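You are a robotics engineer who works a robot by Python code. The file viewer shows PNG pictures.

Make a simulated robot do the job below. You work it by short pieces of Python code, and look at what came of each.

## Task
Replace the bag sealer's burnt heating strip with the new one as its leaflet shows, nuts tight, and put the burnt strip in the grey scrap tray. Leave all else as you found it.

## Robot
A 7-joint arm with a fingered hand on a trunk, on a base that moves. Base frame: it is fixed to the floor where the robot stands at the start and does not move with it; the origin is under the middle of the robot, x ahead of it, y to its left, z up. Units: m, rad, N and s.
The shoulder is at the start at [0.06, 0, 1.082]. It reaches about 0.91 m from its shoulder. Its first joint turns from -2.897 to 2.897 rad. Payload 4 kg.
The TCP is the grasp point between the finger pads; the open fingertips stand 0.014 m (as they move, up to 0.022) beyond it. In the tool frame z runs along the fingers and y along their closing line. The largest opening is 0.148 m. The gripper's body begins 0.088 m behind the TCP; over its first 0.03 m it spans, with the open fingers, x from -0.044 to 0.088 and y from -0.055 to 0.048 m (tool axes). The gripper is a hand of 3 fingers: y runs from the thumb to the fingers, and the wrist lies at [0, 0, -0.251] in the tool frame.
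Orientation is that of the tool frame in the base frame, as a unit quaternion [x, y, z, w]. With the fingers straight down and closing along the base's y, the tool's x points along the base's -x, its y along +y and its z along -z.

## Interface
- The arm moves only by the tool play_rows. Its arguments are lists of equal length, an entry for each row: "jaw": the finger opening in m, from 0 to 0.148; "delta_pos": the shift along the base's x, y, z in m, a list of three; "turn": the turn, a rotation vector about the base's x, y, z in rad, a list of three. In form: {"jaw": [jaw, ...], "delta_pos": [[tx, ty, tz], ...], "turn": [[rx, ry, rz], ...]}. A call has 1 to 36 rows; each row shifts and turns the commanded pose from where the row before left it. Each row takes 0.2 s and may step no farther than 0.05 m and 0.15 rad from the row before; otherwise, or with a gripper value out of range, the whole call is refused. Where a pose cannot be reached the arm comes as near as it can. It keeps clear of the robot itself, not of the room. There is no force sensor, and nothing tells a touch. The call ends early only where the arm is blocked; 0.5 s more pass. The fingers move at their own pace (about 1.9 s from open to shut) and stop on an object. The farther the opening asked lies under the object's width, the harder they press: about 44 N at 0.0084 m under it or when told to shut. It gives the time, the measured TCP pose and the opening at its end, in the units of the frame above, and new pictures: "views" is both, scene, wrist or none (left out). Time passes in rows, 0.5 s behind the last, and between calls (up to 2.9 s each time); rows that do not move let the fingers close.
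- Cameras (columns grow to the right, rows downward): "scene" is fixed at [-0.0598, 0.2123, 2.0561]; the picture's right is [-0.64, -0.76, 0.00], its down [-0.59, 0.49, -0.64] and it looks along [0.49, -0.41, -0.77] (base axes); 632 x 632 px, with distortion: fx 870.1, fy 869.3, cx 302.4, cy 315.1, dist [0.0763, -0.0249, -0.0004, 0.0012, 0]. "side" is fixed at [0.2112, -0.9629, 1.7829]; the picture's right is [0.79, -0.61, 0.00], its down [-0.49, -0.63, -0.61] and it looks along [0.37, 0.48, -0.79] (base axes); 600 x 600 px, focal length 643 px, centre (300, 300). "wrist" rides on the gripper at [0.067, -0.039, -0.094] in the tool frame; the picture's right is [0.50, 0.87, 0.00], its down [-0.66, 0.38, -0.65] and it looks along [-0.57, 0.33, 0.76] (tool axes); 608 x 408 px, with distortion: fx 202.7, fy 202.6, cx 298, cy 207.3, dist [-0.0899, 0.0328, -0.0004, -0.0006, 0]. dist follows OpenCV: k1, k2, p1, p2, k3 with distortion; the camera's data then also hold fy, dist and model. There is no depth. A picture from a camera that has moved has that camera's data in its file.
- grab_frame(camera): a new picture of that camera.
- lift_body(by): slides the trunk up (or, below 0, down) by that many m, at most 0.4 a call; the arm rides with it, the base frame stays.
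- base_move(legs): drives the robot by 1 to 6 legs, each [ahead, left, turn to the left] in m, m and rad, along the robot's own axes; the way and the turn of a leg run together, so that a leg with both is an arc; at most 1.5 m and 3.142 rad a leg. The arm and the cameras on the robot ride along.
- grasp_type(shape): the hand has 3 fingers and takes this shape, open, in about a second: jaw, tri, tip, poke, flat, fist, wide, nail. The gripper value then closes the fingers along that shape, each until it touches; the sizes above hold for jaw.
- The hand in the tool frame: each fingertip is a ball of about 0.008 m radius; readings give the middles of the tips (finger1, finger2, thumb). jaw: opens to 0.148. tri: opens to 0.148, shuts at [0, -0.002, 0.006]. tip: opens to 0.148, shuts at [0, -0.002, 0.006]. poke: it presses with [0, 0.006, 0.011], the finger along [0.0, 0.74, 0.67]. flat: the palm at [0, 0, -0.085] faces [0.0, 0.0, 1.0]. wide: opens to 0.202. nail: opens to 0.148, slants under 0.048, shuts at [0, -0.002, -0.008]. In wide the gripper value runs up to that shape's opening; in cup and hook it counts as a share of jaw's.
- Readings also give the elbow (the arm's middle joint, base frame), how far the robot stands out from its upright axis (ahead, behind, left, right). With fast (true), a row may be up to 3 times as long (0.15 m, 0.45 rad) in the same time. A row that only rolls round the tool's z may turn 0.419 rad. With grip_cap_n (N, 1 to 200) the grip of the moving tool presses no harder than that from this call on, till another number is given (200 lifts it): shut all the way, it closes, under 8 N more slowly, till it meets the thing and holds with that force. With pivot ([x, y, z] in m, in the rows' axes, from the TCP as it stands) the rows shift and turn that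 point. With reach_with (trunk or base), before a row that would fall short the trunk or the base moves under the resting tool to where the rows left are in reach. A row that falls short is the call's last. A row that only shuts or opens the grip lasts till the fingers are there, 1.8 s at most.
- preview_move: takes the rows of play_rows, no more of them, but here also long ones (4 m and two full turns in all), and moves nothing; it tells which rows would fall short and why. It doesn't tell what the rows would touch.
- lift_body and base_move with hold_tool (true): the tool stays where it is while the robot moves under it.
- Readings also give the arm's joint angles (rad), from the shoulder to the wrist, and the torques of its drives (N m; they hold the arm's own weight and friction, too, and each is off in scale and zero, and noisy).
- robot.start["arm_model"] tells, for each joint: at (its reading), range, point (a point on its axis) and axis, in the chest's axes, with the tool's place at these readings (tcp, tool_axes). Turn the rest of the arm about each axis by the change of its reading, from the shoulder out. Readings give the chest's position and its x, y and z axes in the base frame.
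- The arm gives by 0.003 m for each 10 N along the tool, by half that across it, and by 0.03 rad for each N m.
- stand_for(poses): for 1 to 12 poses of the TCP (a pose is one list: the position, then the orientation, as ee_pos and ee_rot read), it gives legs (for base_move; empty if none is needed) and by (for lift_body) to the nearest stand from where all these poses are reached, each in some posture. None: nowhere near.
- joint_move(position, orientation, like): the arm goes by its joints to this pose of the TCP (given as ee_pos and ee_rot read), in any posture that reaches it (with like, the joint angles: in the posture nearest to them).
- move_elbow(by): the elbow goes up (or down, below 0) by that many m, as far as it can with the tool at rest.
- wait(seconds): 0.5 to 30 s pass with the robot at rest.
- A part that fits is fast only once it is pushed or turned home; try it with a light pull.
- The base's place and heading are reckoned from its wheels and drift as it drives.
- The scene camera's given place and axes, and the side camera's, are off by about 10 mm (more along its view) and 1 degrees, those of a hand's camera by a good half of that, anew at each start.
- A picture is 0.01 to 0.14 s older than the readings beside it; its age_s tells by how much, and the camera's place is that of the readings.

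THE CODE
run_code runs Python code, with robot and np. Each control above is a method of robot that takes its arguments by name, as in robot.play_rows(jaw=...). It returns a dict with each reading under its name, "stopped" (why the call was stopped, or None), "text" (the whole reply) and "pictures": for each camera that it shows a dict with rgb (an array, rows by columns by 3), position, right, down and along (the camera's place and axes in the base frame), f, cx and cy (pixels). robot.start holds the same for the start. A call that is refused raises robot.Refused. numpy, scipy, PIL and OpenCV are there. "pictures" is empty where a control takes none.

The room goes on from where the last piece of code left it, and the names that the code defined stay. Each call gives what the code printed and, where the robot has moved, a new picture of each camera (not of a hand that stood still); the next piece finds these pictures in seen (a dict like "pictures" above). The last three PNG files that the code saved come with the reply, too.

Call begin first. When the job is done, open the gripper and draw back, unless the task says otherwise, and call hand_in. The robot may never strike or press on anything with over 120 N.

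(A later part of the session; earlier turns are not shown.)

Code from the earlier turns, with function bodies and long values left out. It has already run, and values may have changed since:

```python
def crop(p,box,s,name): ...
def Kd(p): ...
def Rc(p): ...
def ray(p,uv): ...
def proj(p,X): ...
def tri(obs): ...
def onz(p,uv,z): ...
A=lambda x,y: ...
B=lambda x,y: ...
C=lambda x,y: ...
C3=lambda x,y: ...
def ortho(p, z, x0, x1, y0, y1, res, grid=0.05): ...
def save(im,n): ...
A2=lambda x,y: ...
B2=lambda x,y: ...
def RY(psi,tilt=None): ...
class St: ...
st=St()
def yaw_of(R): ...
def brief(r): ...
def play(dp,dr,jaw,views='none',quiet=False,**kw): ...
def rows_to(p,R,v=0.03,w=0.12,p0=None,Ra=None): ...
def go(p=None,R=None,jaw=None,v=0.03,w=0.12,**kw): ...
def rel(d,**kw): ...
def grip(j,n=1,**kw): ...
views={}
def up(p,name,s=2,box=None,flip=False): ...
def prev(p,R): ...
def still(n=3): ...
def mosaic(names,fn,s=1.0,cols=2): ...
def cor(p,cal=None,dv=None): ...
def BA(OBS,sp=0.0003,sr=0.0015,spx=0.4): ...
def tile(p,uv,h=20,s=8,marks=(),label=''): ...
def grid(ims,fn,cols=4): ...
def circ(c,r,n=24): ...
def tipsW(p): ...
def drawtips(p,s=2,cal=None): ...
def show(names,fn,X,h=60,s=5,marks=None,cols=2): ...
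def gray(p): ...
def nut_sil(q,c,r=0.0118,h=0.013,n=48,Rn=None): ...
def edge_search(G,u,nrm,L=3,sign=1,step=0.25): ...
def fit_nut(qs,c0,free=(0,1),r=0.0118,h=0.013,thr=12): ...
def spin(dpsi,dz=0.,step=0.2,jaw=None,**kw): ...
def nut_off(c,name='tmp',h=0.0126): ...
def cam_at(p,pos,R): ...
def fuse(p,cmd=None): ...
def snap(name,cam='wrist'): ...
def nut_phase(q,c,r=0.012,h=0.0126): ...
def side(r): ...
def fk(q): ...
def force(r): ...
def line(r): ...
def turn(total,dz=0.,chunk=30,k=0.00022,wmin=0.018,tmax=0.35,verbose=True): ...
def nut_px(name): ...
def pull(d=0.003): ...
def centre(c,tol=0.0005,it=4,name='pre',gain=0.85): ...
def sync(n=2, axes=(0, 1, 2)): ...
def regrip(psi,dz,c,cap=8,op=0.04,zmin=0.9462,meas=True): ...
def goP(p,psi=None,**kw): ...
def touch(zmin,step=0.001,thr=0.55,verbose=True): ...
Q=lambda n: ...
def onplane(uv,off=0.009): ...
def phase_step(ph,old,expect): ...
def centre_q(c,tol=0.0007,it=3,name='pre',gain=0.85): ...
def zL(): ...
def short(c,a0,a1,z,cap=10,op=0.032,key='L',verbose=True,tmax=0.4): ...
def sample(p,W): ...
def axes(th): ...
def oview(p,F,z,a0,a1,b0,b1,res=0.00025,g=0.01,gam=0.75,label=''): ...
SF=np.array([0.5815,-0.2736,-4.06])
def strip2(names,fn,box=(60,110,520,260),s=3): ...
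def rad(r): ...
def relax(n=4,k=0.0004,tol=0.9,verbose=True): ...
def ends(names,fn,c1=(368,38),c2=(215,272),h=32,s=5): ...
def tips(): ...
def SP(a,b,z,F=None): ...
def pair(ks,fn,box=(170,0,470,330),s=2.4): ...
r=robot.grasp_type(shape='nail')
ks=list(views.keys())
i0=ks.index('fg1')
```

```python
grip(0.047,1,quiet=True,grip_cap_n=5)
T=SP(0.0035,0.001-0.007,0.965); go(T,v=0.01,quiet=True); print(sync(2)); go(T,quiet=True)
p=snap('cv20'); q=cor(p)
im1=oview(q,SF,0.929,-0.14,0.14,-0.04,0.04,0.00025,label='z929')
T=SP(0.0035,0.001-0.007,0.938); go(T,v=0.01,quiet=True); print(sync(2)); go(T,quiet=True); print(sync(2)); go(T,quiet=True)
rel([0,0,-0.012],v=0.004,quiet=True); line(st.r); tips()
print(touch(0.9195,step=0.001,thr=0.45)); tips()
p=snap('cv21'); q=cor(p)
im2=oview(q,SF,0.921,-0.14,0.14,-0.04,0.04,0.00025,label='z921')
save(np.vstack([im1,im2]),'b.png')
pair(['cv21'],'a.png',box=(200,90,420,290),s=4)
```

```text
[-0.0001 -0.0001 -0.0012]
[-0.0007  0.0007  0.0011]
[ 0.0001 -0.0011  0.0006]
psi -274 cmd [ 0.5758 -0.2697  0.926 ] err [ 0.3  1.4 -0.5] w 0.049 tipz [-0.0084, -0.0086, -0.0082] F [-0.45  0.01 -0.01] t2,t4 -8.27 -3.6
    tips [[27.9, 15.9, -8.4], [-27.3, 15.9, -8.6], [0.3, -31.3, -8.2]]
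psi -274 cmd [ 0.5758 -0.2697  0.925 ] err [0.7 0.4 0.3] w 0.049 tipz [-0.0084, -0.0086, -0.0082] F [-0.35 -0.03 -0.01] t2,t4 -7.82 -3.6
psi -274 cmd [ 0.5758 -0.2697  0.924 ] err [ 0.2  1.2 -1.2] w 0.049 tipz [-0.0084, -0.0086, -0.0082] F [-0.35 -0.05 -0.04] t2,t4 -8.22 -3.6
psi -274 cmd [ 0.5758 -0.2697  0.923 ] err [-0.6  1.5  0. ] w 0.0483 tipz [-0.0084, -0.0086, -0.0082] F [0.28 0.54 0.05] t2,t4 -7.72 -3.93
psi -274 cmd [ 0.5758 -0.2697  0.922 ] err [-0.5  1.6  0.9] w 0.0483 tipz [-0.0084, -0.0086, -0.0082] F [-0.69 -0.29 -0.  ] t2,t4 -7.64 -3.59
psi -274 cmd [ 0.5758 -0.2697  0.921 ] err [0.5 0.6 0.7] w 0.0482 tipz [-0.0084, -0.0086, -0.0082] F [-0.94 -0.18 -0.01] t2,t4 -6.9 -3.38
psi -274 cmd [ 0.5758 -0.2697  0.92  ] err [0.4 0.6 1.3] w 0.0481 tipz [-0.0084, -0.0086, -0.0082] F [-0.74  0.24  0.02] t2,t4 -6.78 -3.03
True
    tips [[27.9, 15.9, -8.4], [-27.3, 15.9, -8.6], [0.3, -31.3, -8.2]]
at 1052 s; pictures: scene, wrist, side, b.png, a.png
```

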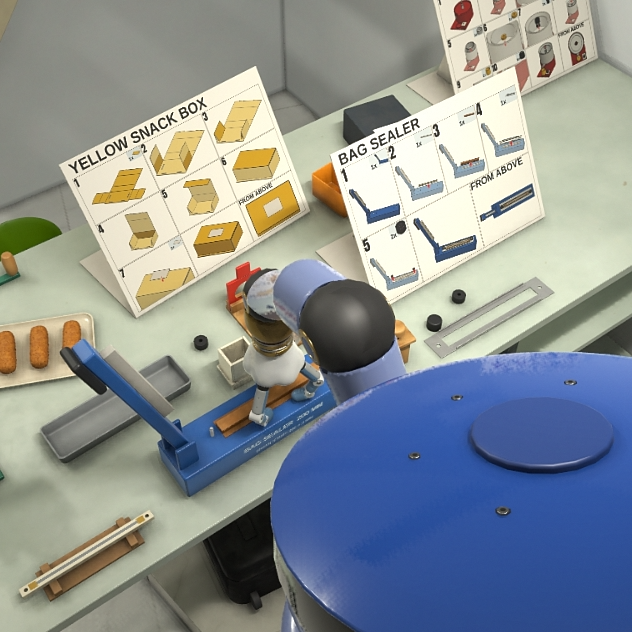

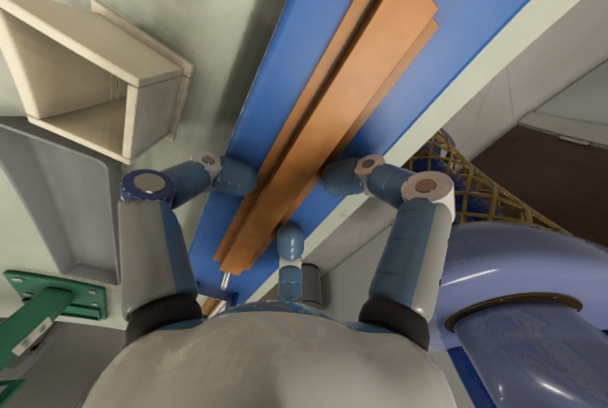

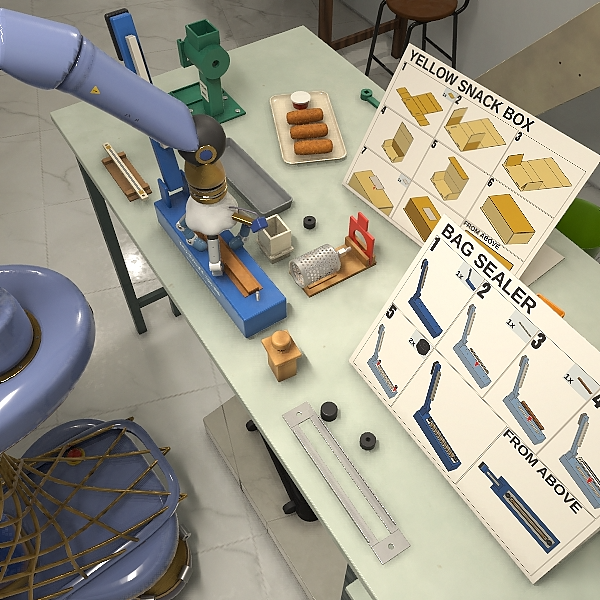

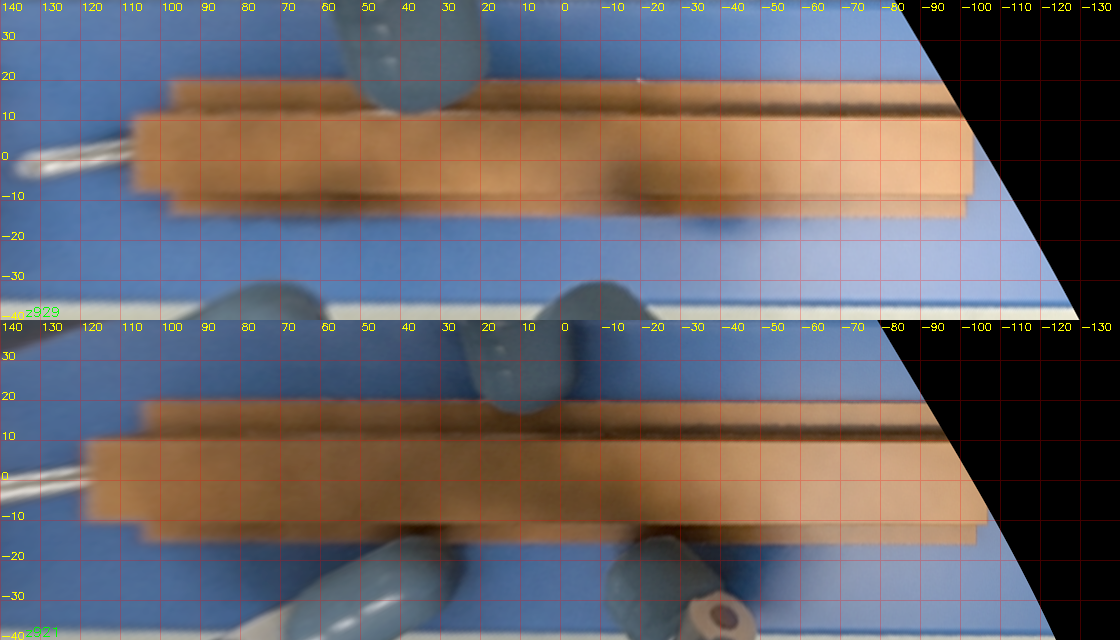

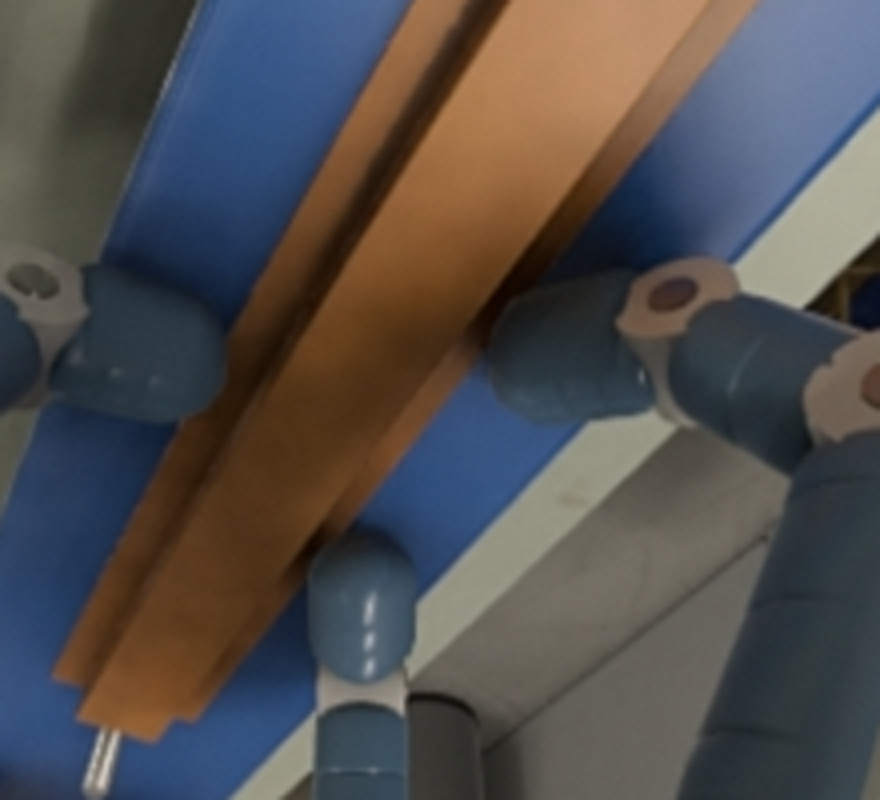

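```python
rel([0,0,0.0004],quiet=True); line(st.r)
grip(0.030,1,quiet=True,grip_cap_n=5); line(st.r); tips()
for i in range(2):
    still(4); line(st.r); tips()
p=snap('cv22'); pair(['cv21','cv22'],'a.png',box=(200,90,420,290),s=3)
```

```text
psi -274 cmd [ 0.5758 -0.2697  0.9204] err [0.3 0.7 0.8] w 0.0481 tipz [-0.0093, -0.0098, -0.0082] F [-0.93 -0.05 -0.02] t2,t4 -6.82 -3.18
psi -274 cmd [ 0.5758 -0.2697  0.9204] err [0.4 1.2 1.3] w 0.0373 tipz [-0.0091, -0.0094, -0.0083] F [ 0.24 -0.36 -0.02] t2,t4 -6.99 -3.06
    tips [[20.6, 13.2, -9.1], [-20.9, 13.0, -9.4], [0.8, -29.3, -8.3]]
psi -274 cmd [ 0.5758 -0.2697  0.9204] err [ 0.3 -0.  -0.5] w 0.0361 tipz [-0.0097, -0.0106, -0.0083] F [ 2.23 -0.14 -0.01] t2,t4 -7.21 -2.53
    tips [[20.2, 12.7, -9.7], [-20.2, 11.9, -10.6], [0.3, -26.9, -8.3]]
psi -274 cmd [ 0.5758 -0.2697  0.9204] err [ 0.  -0.  -0.4] w 0.0345 tipz [-0.0086, -0.0082, -0.0083] F [1.75 0.01 0.01] t2,t4 -7.3 -2.84
    tips [[21.0, 11.7, -8.6], [-20.1, 11.8, -8.2], [0.3, -26.9, -8.3]]
at 1055 s; pictures: scene, wrist, side, a.png
```

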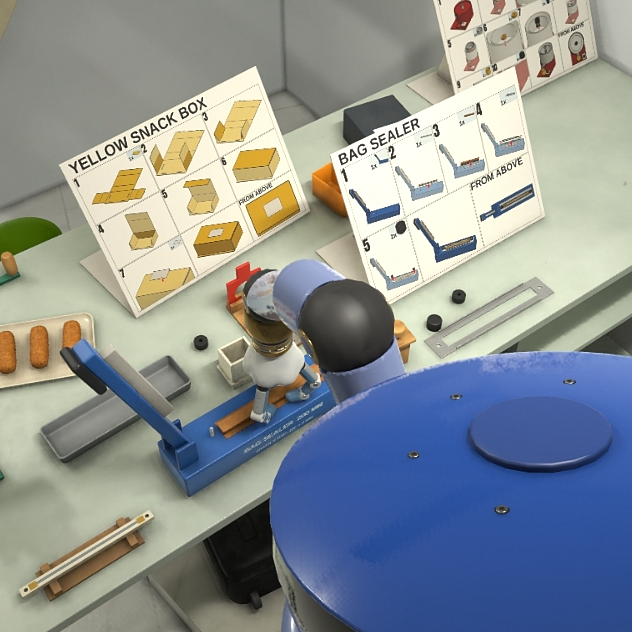

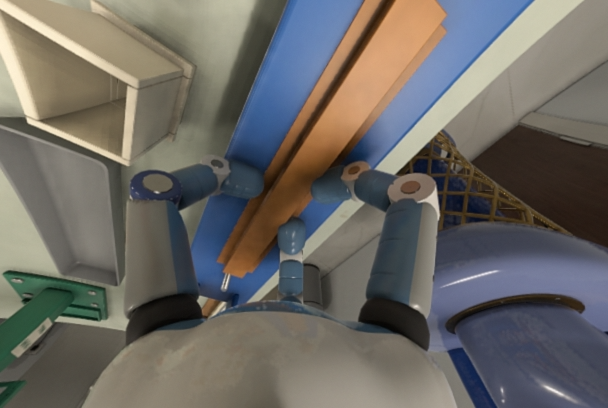

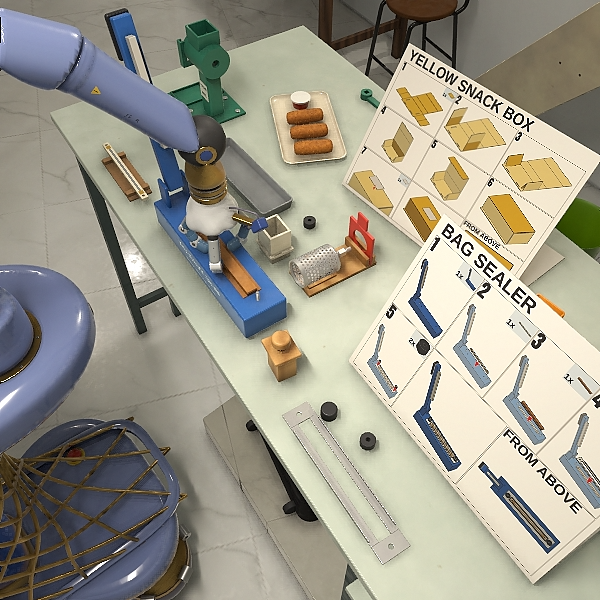

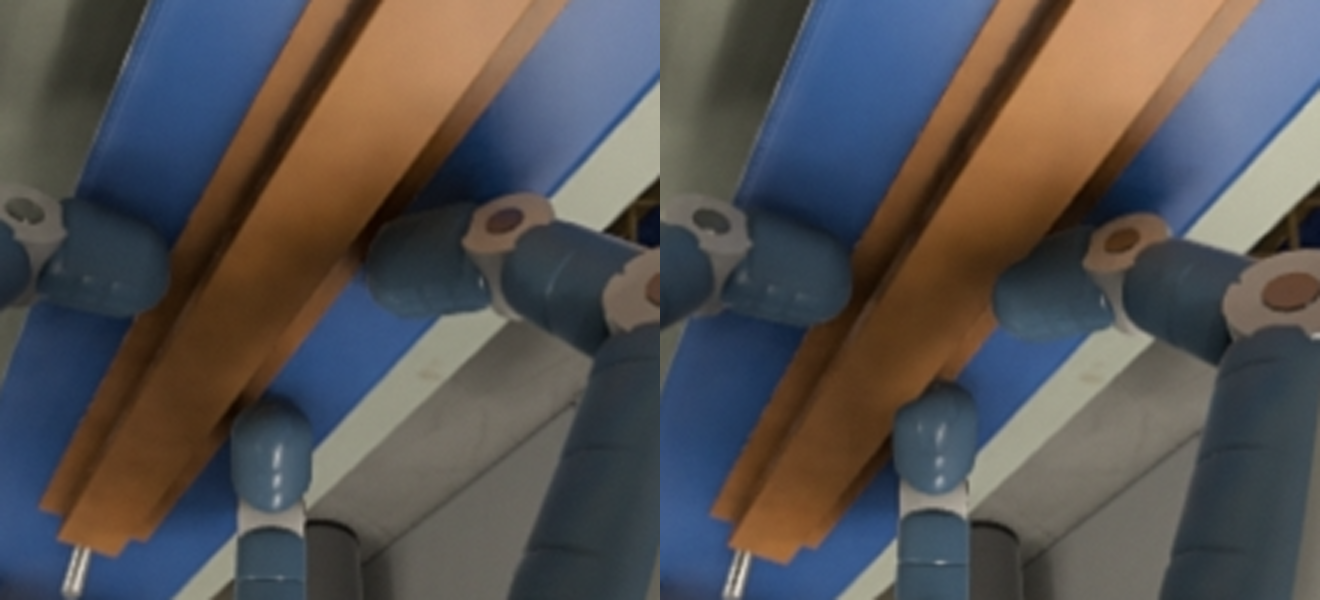

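```python
def tipsW(p):
    return np.array([p['ee_pos']+p['ee_R'].apply(t) for t in p['tips']])
def ab(X,F=None):
    F=SF if F is None else F; e_,n_=axes(F[2]); X=np.atleast_2d(X); d=X[:,:2]-np.array(F[:2]); return np.c_[d@e_[:2],d@n_[:2],X[:,2]]
print((ab(tipsW(views['cv22']))*1000).round(1))
relax(3); tips(); snap('cv23')
rel([0,0,0.002],quiet=True); line(st.r); tips(); snap('cv24')
rel([0,0,0.003],quiet=True); line(st.r); tips(); snap('cv25')
ks=['cv23','cv24','cv25']
grid([tile(views[k],(420,35),36,5,label=k) for k in ks]+[tile(views[k],(240,265),36,5,label=k) for k in ks]+[tile(views[k],(288,195),36,5,label=k) for k in ks],'a.png',3)
save(np.vstack([oview(cor(views['cv22']),SF,z,-0.14,0.14,-0.04,0.04,0.00025,label='z%.3f'%z) for z in (0.929,0.921)]),'b.png')
```

```text
[[-17.1 -17.7 928.9]
 [ 24.  -17.8 928.4]
 [  3.7  20.9 928.6]]
psi -274 cmd [ 0.5765 -0.2697  0.9204] err [-0.7  0.1 -0.3] w 0.0341 tipz [-0.0086, -0.0082, -0.0083] F [1.19 0.19 0.02] t2,t4 -7.25 -3.35
   r [24.  23.3 26.9]
psi -274 cmd [ 0.5769 -0.2696  0.9204] err [-0.6 -0.5 -0.3] w 0.0343 tipz [-0.0086, -0.0082, -0.0083] F [-0.26  0.3  -0.01] t2,t4 -7.73 -3.79
   r [24.  23.3 26.9]
    tips [[21.0, 11.7, -8.6], [-20.1, 11.8, -8.2], [0.3, -26.9, -8.3]]
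psi -274 cmd [ 0.5769 -0.2696  0.9224] err [0.4 1.6 0.5] w 0.0341 tipz [-0.0086, -0.0082, -0.0083] F [-0.07 -0.07 -0.05] t2,t4 -8.22 -3.56
    tips [[21.0, 11.7, -8.6], [-20.1, 11.8, -8.2], [0.3, -26.9, -8.3]]
psi -274 cmd [ 0.5769 -0.2696  0.9254] err [-0.3  1.5  0. ] w 0.0341 tipz [-0.0086, -0.0082, -0.0083] F [-0.11 -0.18 -0.01] t2,t4 -7.66 -3.88
    tips [[21.0, 11.7, -8.6], [-20.1, 11.8, -8.2], [0.3, -26.9, -8.3]]
at 1056 s; pictures: scene, wrist, side, a.png, b.png
```

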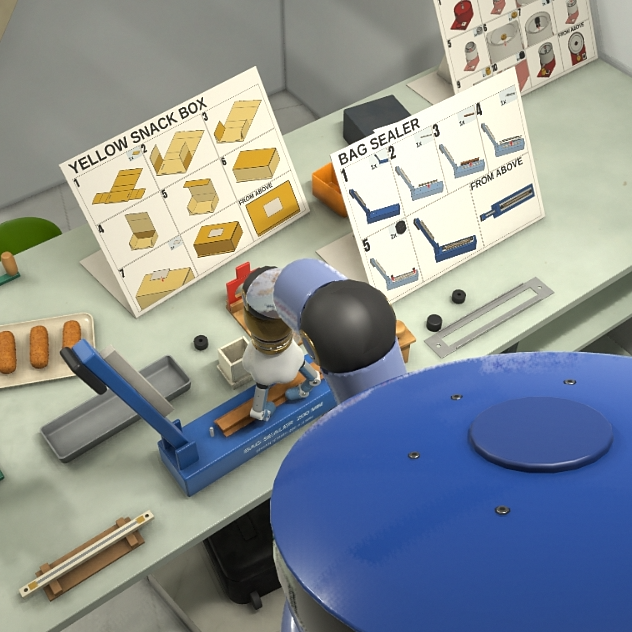

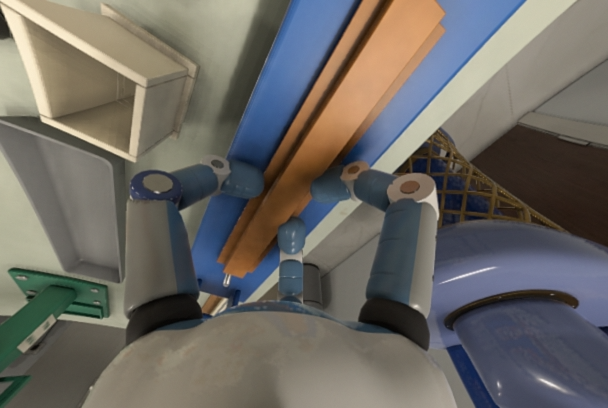

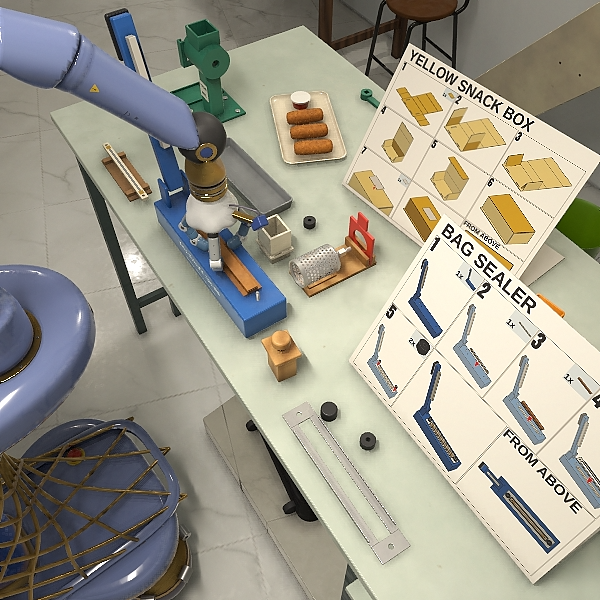

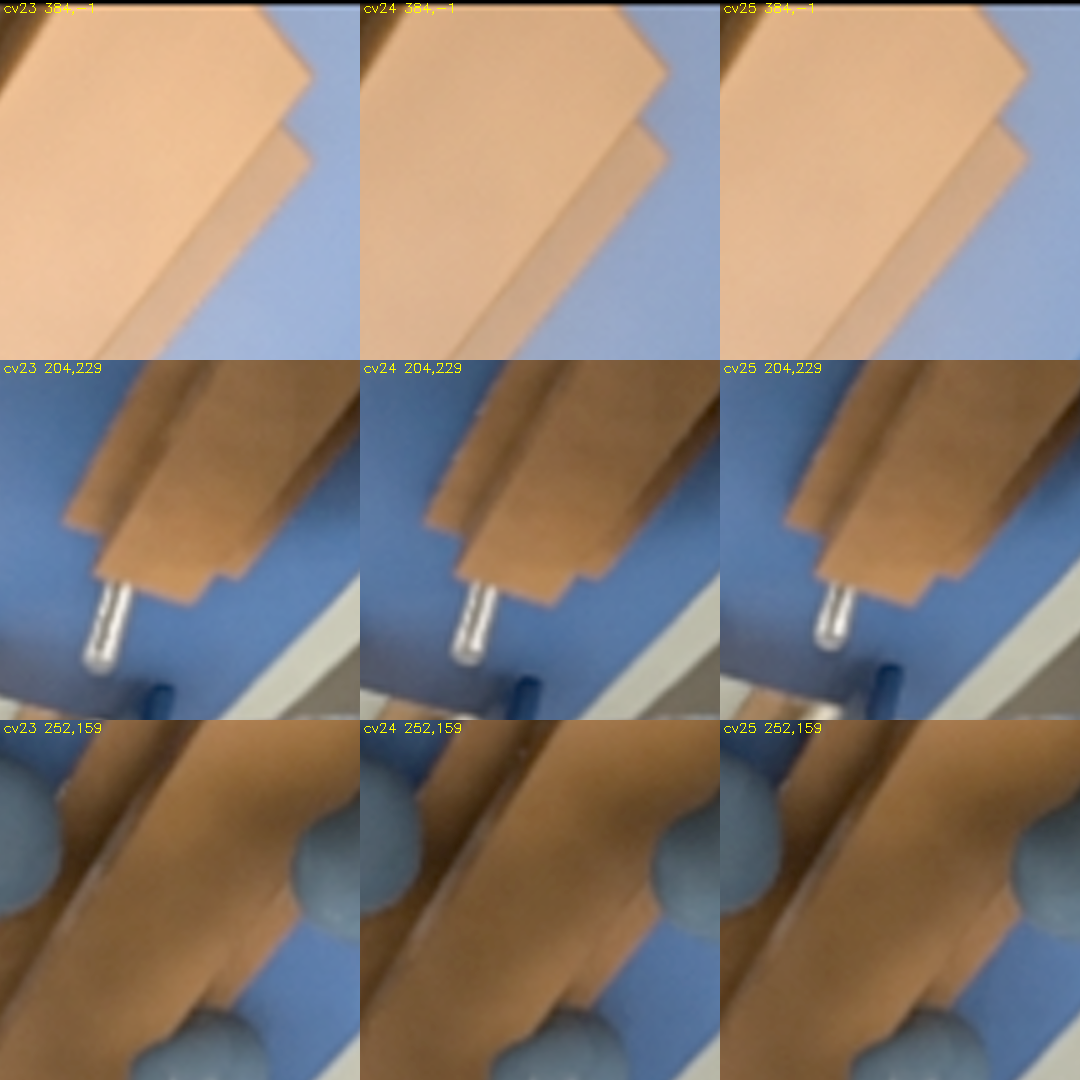

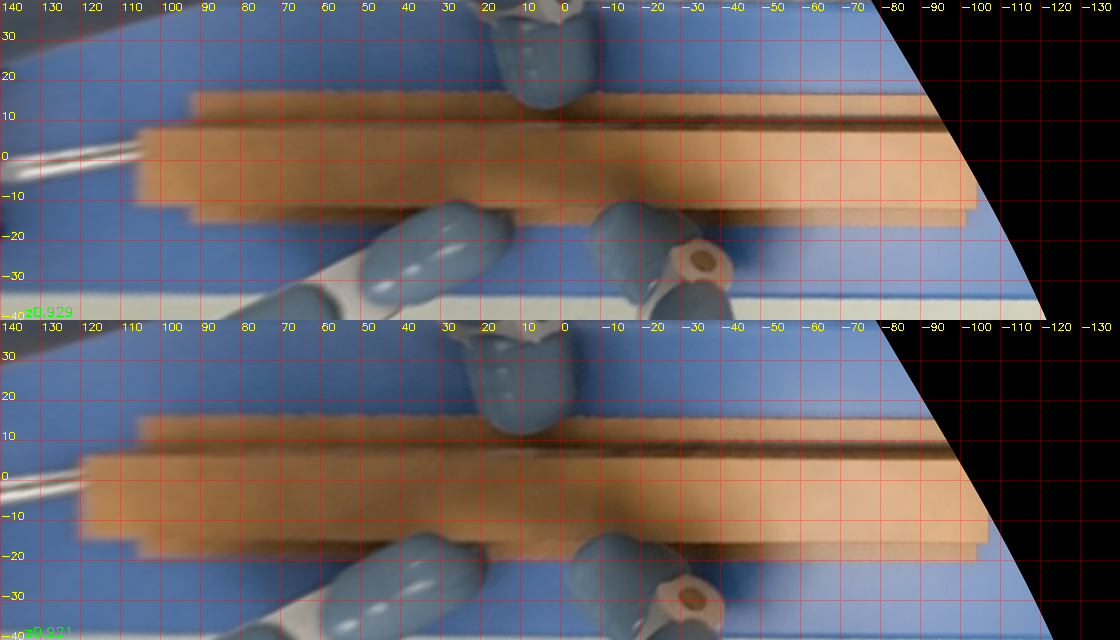

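```python
for i in range(3):
    rel([0,0,0.005 if i<2 else 0.01],v=0.004,quiet=True); line(st.r); tips(); snap('cv%d'%(26+i))
ks=['cv25','cv27','cv28']
grid([tile(views[k],(420,35),36,5,label=k) for k in ks]+[tile(views[k],(240,265),36,5,label=k) for k in ks]+[tile(views[k],(288,195),36,5,label=k) for k in ks],'a.png',3)
d=snap('cD','side'); s=snap('cS','scene')
crop(d,(150,170,330,350),6,'b.png')
save(np.hstack([ortho(d,0.86,0.40,1.0,-0.95,0.3,0.00125)]),'c.png')
```

```text
psi -274 cmd [ 0.5769 -0.2696  0.9304] err [0.5 0.5 1.3] w 0.0344 tipz [-0.0086, -0.0082, -0.0083] F [0.18 0.15 0.01] t2,t4 -7.74 -3.98
    tips [[21.0, 11.7, -8.6], [-20.1, 11.8, -8.2], [0.3, -26.9, -8.3]]
psi -274 cmd [ 0.5769 -0.2696  0.9354] err [ 1.8 -0.3  0.6] w 0.0344 tipz [-0.0086, -0.0082, -0.0083] F [0.25 0.46 0.05] t2,t4 -7.56 -3.96
    tips [[21.0, 11.7, -8.6], [-20.1, 11.8, -8.2], [0.3, -26.9, -8.3]]
psi -274 cmd [ 0.5769 -0.2696  0.9454] err [0.2 0.3 0.3] w 0.0344 tipz [-0.0086, -0.0082, -0.0083] F [0.28 0.32 0.05] t2,t4 -7.5 -3.96
    tips [[21.0, 11.7, -8.6], [-20.1, 11.8, -8.2], [0.3, -26.9, -8.3]]
at 1059 s; pictures: scene, wrist, side, a.png, b.png, c.png
```

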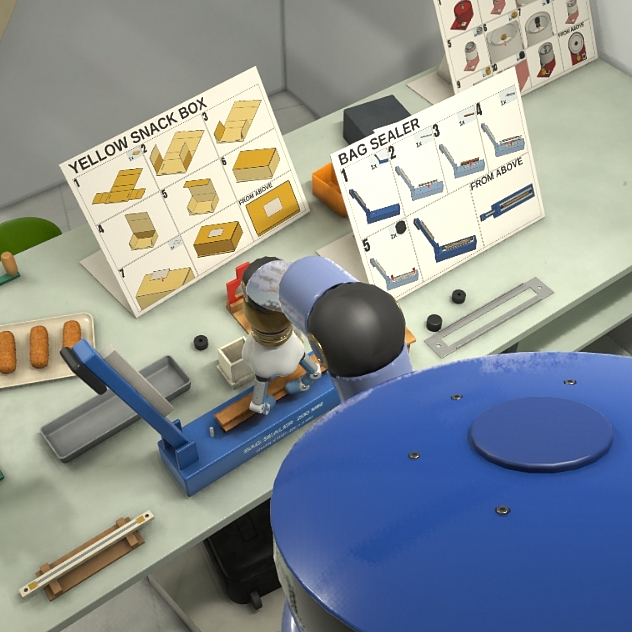

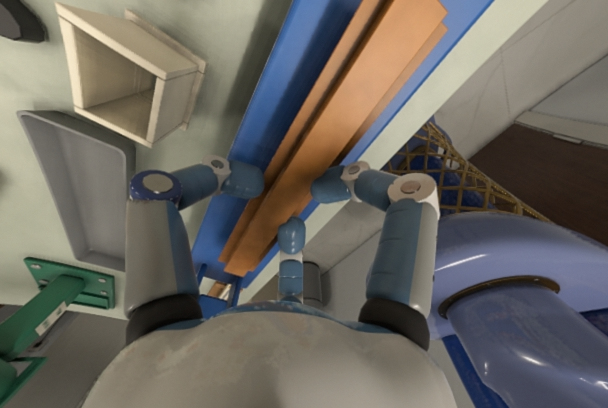

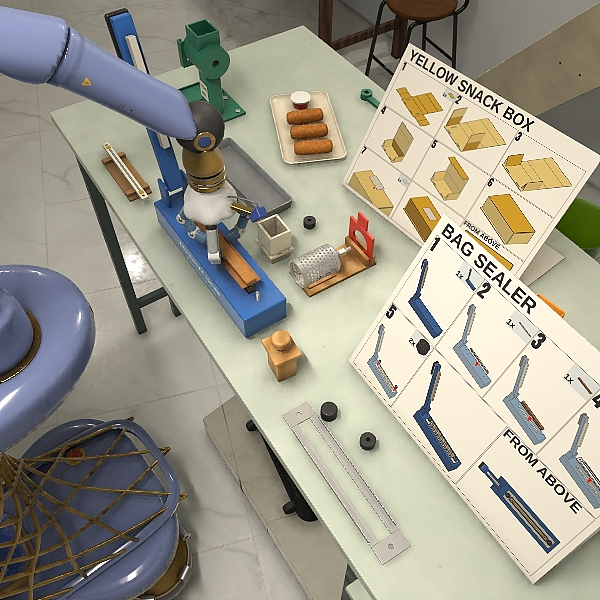

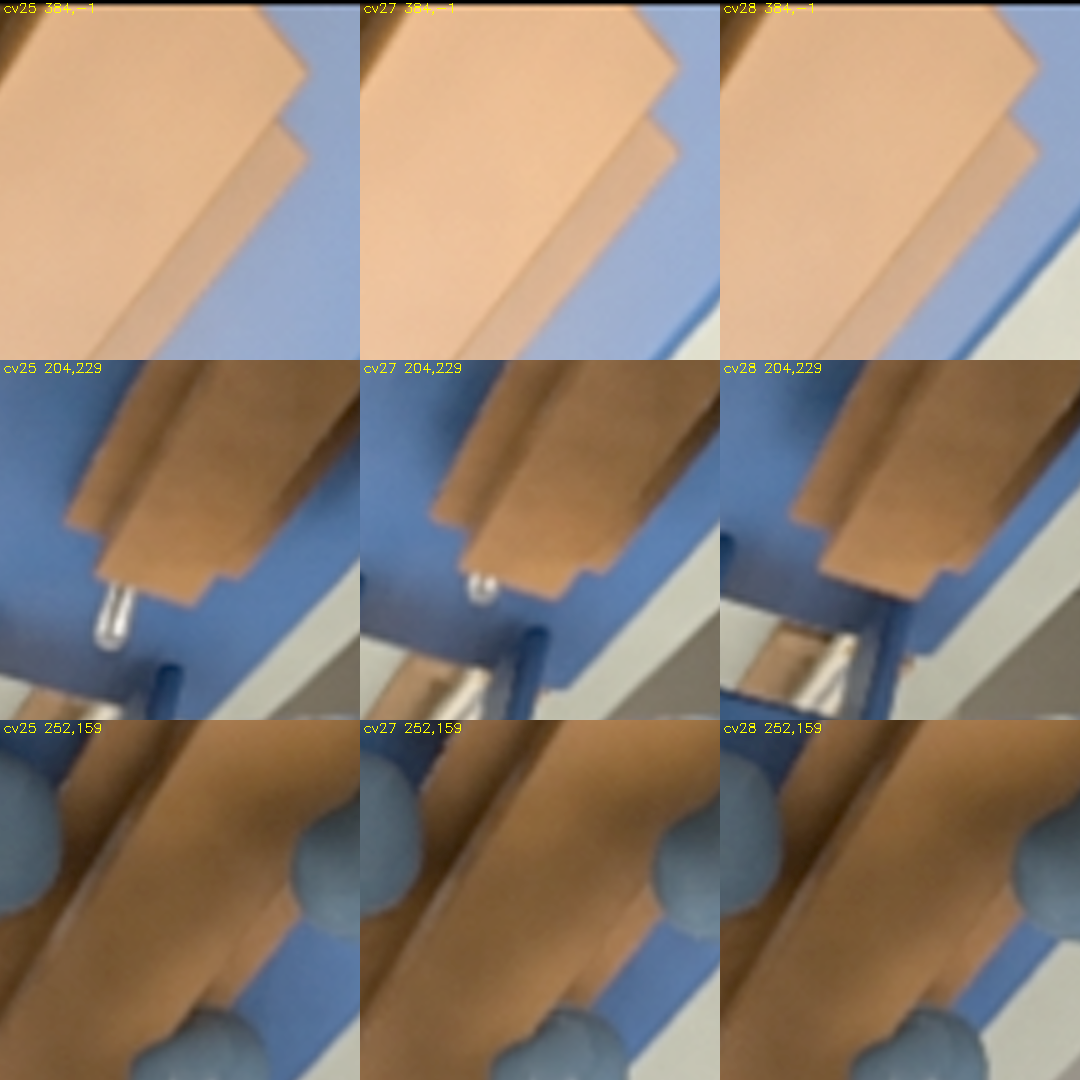

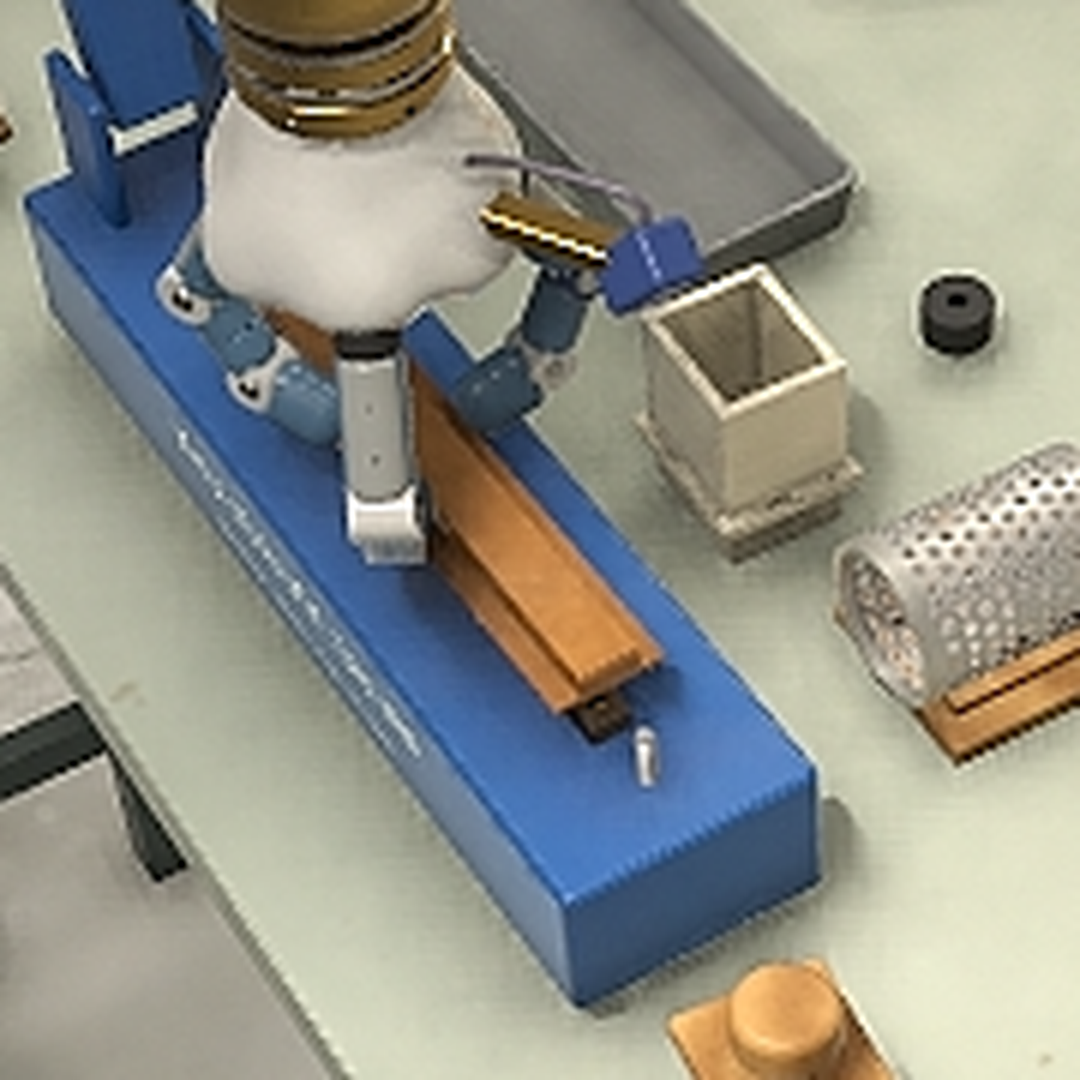

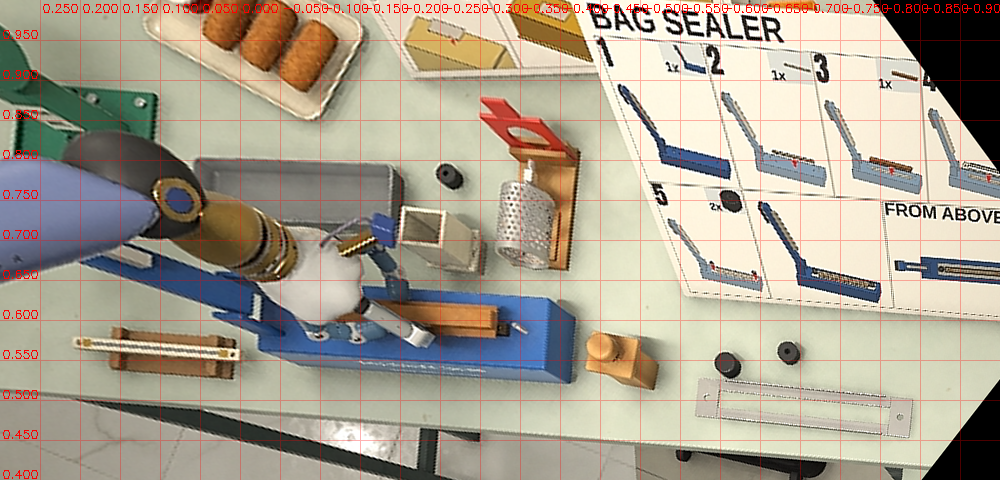

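```python
q=cor(views['cv28'])
def on_tool_plane(q,uv,x):
    o,v=ray(q,uv); o=q['ee_R'].inv().apply(o-q['ee_pos']); v=q['ee_R'].inv().apply(v); return o+v*(x-o[0])/v[0]
for nm,uv,x in (('mid joint',(155,183),0.011),('mid outer',(131,184),0.008),('distal joint',(216,164),0.009),('base outer',(126,320),0.008)):
    print(nm,on_tool_plane(q,uv,x).round(4))
print(prev([0.69,-0.50,0.865],RY(-184)))
print([k for k in views.keys()][:60])
s0=robot.start['pictures']['scene']
save(ortho(s0,0.86,0.45,0.95,-0.75,-0.2,0.0006),'a.png')
```

```text
mid joint [ 0.011  -0.062  -0.0465]
mid outer [ 0.008  -0.0692 -0.0486]
distal joint [ 0.009  -0.0476 -0.0157]
base outer [ 0.008  -0.0463 -0.0906]
every row is in reach
fingertips at the last pose, as now bent (base frame): [[0.71, -0.512, 0.874], [0.67, -0.509, 0.874], [0.692, -0.472, 0.873]]
{'stopped': None, 'text': 'every row is in reach\nfingertips at the last pose, as now bent (base frame): [[0.71, -0.512, 0.874], [0.67, -0.509, 0.874], [0.692, -0.472, 0.873]]', 'every row is in reach': '', 'fingertips at the last pose, as now bent (base frame)': [[0.71, -0.512, 0.874], [0.67, -0.509, 0.874], [0.692, -0.472, 0.873]], 'pictures': {}}
['v1', 'leaf1', 'c1', 'c2', 'c3', 'c4', 'c5', 'c6', 'c7', 't1', 't2', 't3', 't4', 't5', 'g148', 'g60', 'g24', 'g0', 'tri70', 'tri47', 'tri30', 'tri12', 'tip70', 'tip47', 'tip30', 'tip12', 'nail70', 'nail47', 'nail30', 'nail12', 'tab0', 'nR0', 'nR1', 'nR2', 'nR3', 'u0', 'u1', 'r0', 'r1', 'tmp', 'p0', 'p1', 'pre', 'sync', 'ha', 'hb', 'liftR', 'parkR', 'L0', 'u2', 'top0', 'top1', 'liftL', 'pk', 'parkL', 'f1', 'f2', 'fg0', 'fg1', 'fg2']
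at 1059 s; pictures: scene, wrist, side, a.png
```

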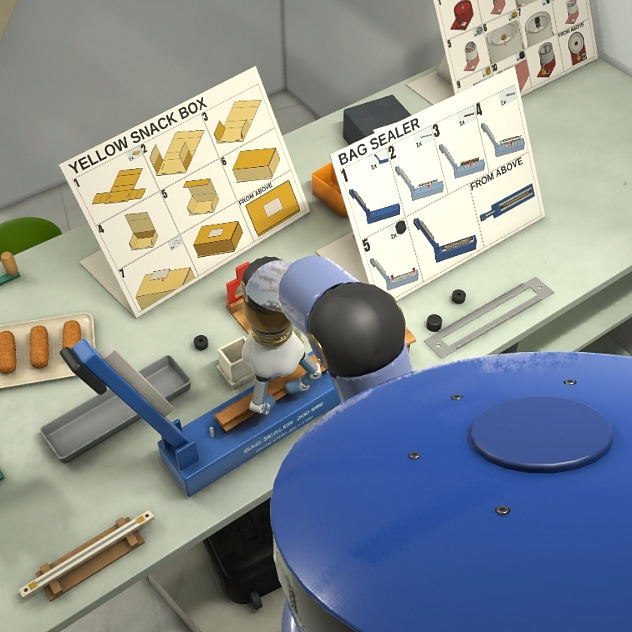

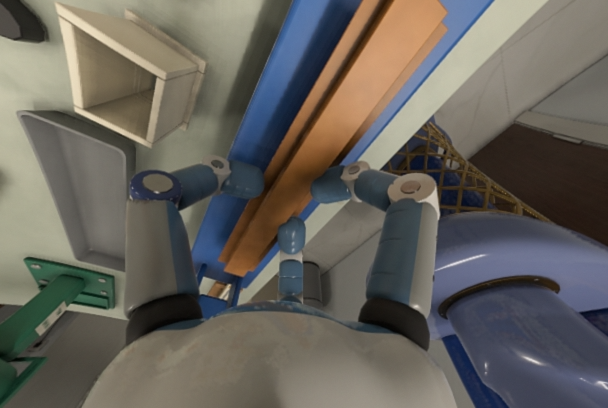

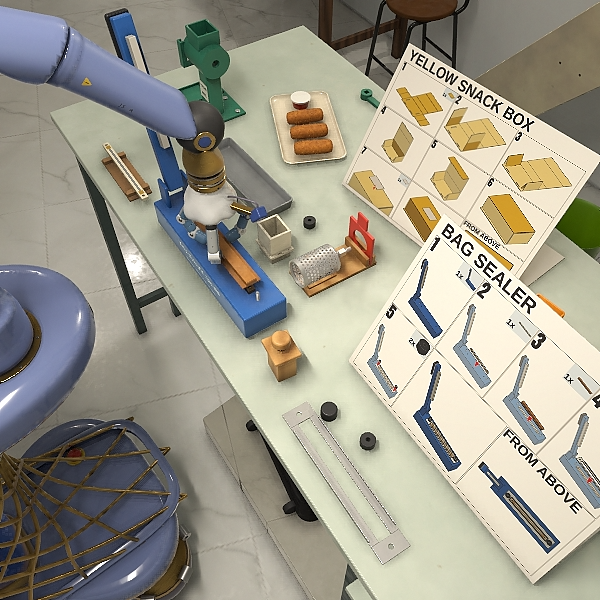

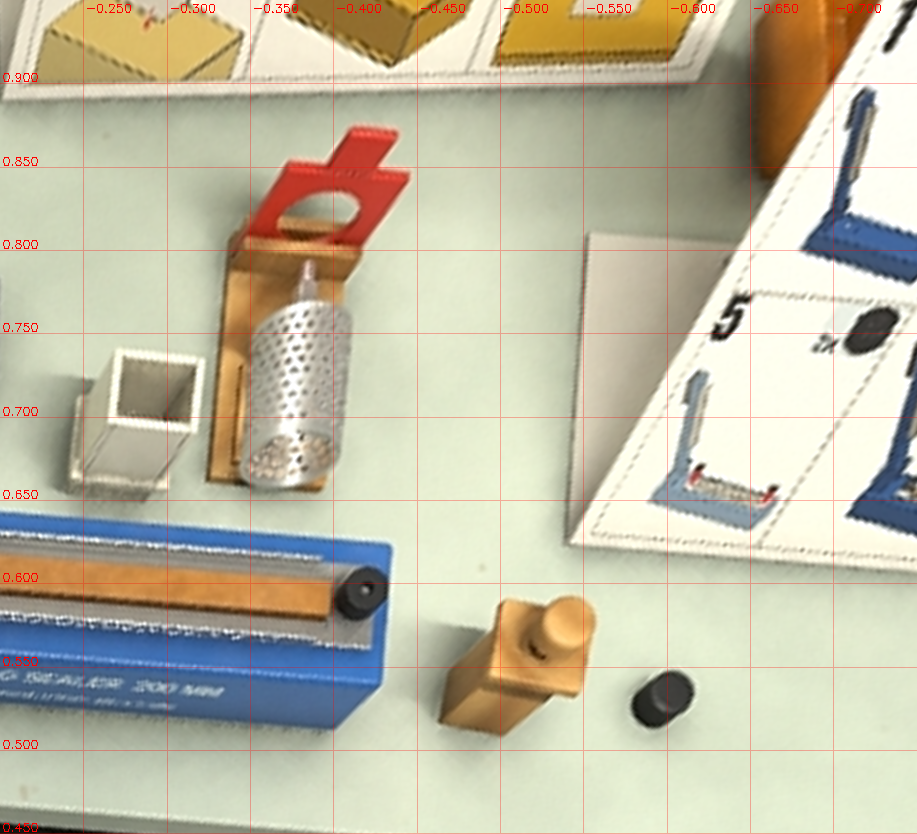

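```python
def smooth(p,psi=None,v=0.02,w=0.12,n=None):
    # eased straight move
    psi=st.psi if psi is None else psi
    d=np.array(p)-st.p; a=np.radians(psi-st.psi)
    n=n or int(max(2,np.ceil(1.5*np.linalg.norm(d)/v),np.ceil(1.5*abs(a)/w)))
    u=np.linspace(0,1,n+1); s=np.diff(3*u**2-2*u**3)
    r=play([d*k for k in s],[np.array([0,0,a*k]) for k in s],[st.jaw]*n,quiet=True); st.psi=psi; return r
smooth([st.p[0],st.p[1],0.972],v=0.012)
smooth([0.61,-0.39,0.972],-240,v=0.025); snap('cv29'); tips()
smooth([0.69,-0.492,0.972],-184.06,v=0.025); snap('cv30'); tips(); line(st.r)
ks=['cv28','cv29','cv30']
grid([tile(views[k],(420,35),36,5,label=k) for k in ks]+[tile(views[k],(240,265),36,5,label=k) for k in ks],'a.png',3)
up(views['cv30'],'b.png')
```

```text
tips [[21.0, 11.7, -8.6], [-20.1, 11.8, -8.2], [0.3, -26.9, -8.3]]
    tips [[21.0, 11.7, -8.6], [-20.1, 11.8, -8.2], [0.3, -26.9, -8.3]]
psi -184 cmd [ 0.69  -0.492  0.972] err [-0.5  0.3 -0.1] w 0.0342 tipz [-0.0086, -0.0082, -0.0083] F [-0.56 -0.15  0.05] t2,t4 -13.1 -4.59
at 1065 s; pictures: scene, wrist, side, a.png, b.png
```

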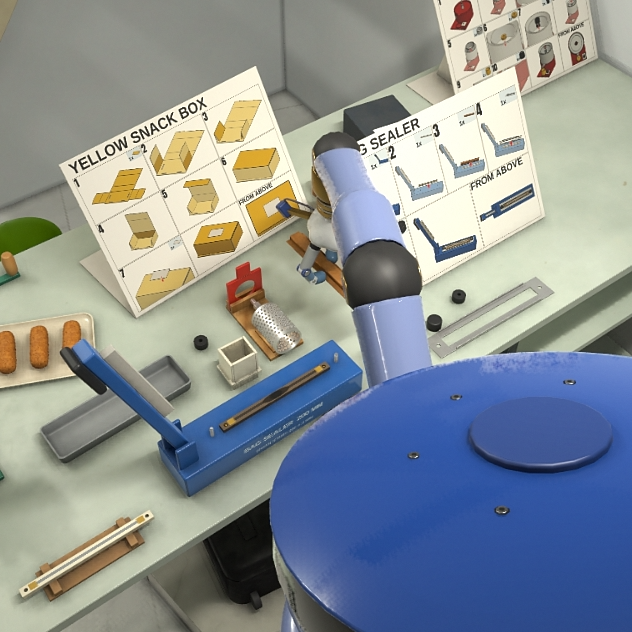

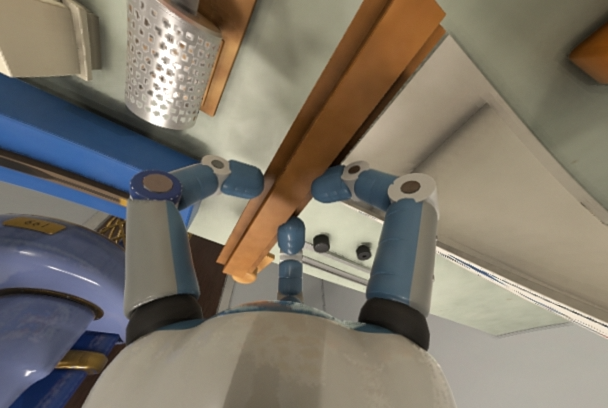

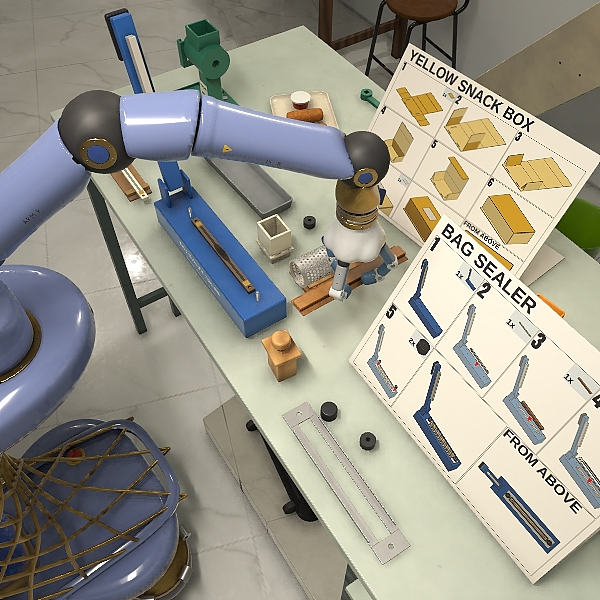

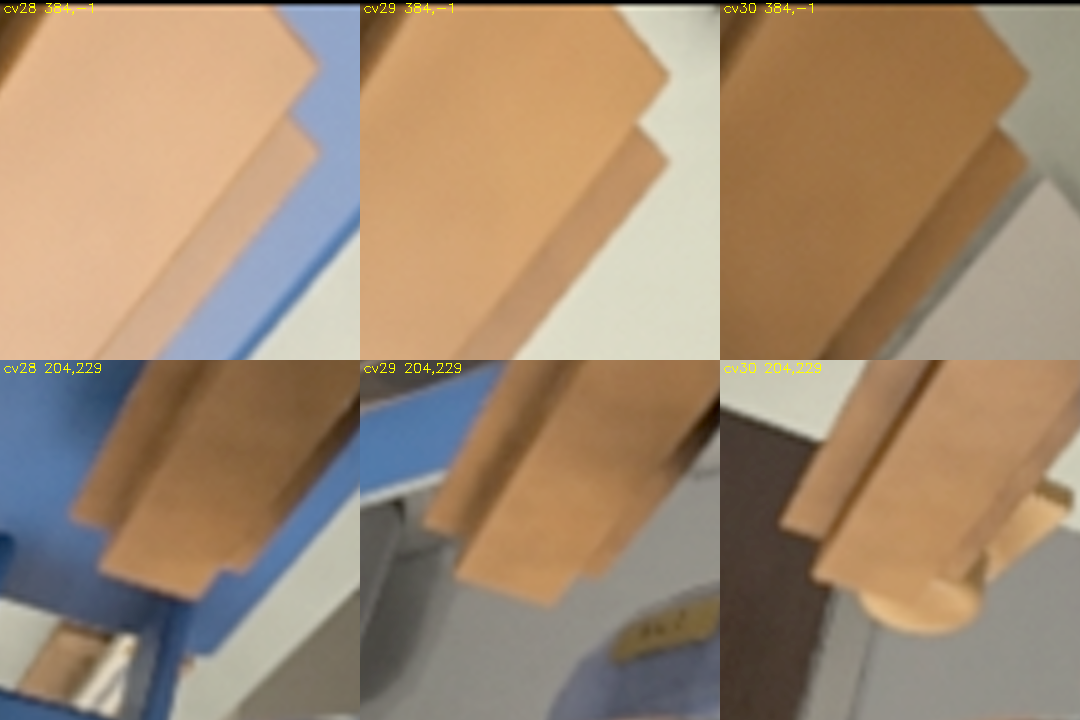

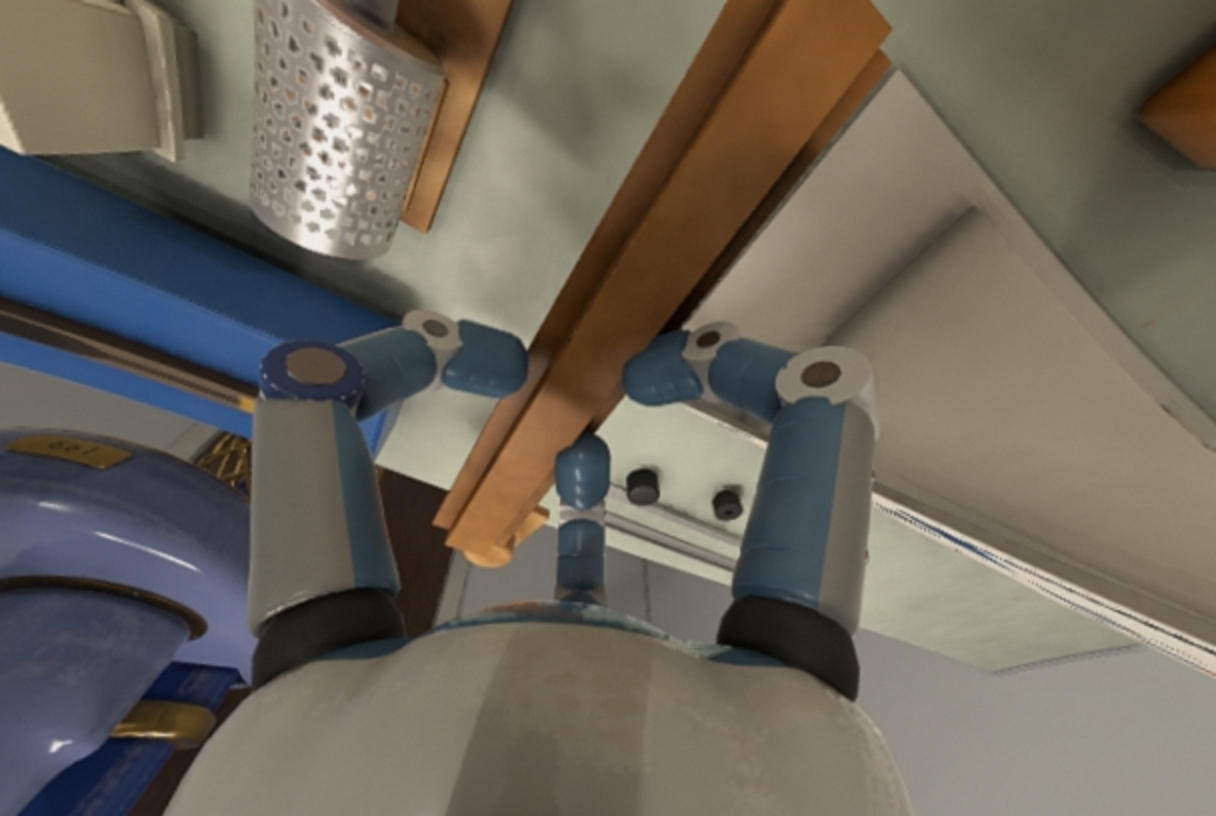

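```python
q=cor(views['cv30'])
print('rest corner',onz(q,(214,116),0.866),'rest far',onz(q,(256,0),0.866),'leaf foot',onz(q,(448,35),0.862),onz(q,(345,155),0.862),'drum edge',onz(q,(222,40),0.90),onz(q,(196,118),0.90))
print('pusher',onz(q,(274,258),0.86))
smooth([0.692,-0.492,0.895],v=0.015); snap('cv31'); line(st.r); tips()
up(views['cv31'],'b.png'); d=snap('cD','side'); crop(d,(250,190,430,400),5,'a.png')
```

```text
rest corner [ 0.6736 -0.4097  0.866 ] rest far [ 0.7744 -0.4198  0.866 ] leaf foot [ 0.828  -0.5714  0.862 ] [ 0.6954 -0.5563  0.862 ] drum edge [ 0.7431 -0.4113  0.9   ] [ 0.6796 -0.4037  0.9   ]
pusher [ 0.4691 -0.5588  0.86  ]
psi -184 cmd [ 0.692 -0.492  0.895] err [ 1.2  0.1 -0.1] w 0.0341 tipz [-0.0086, -0.0082, -0.0083] F [-0.32  0.22  0.  ] t2,t4 -13.23 -4.38
    tips [[21.0, 11.7, -8.6], [-20.1, 11.8, -8.2], [0.3, -26.9, -8.3]]
at 1067 s; pictures: scene, wrist, side, b.png, a.png
```

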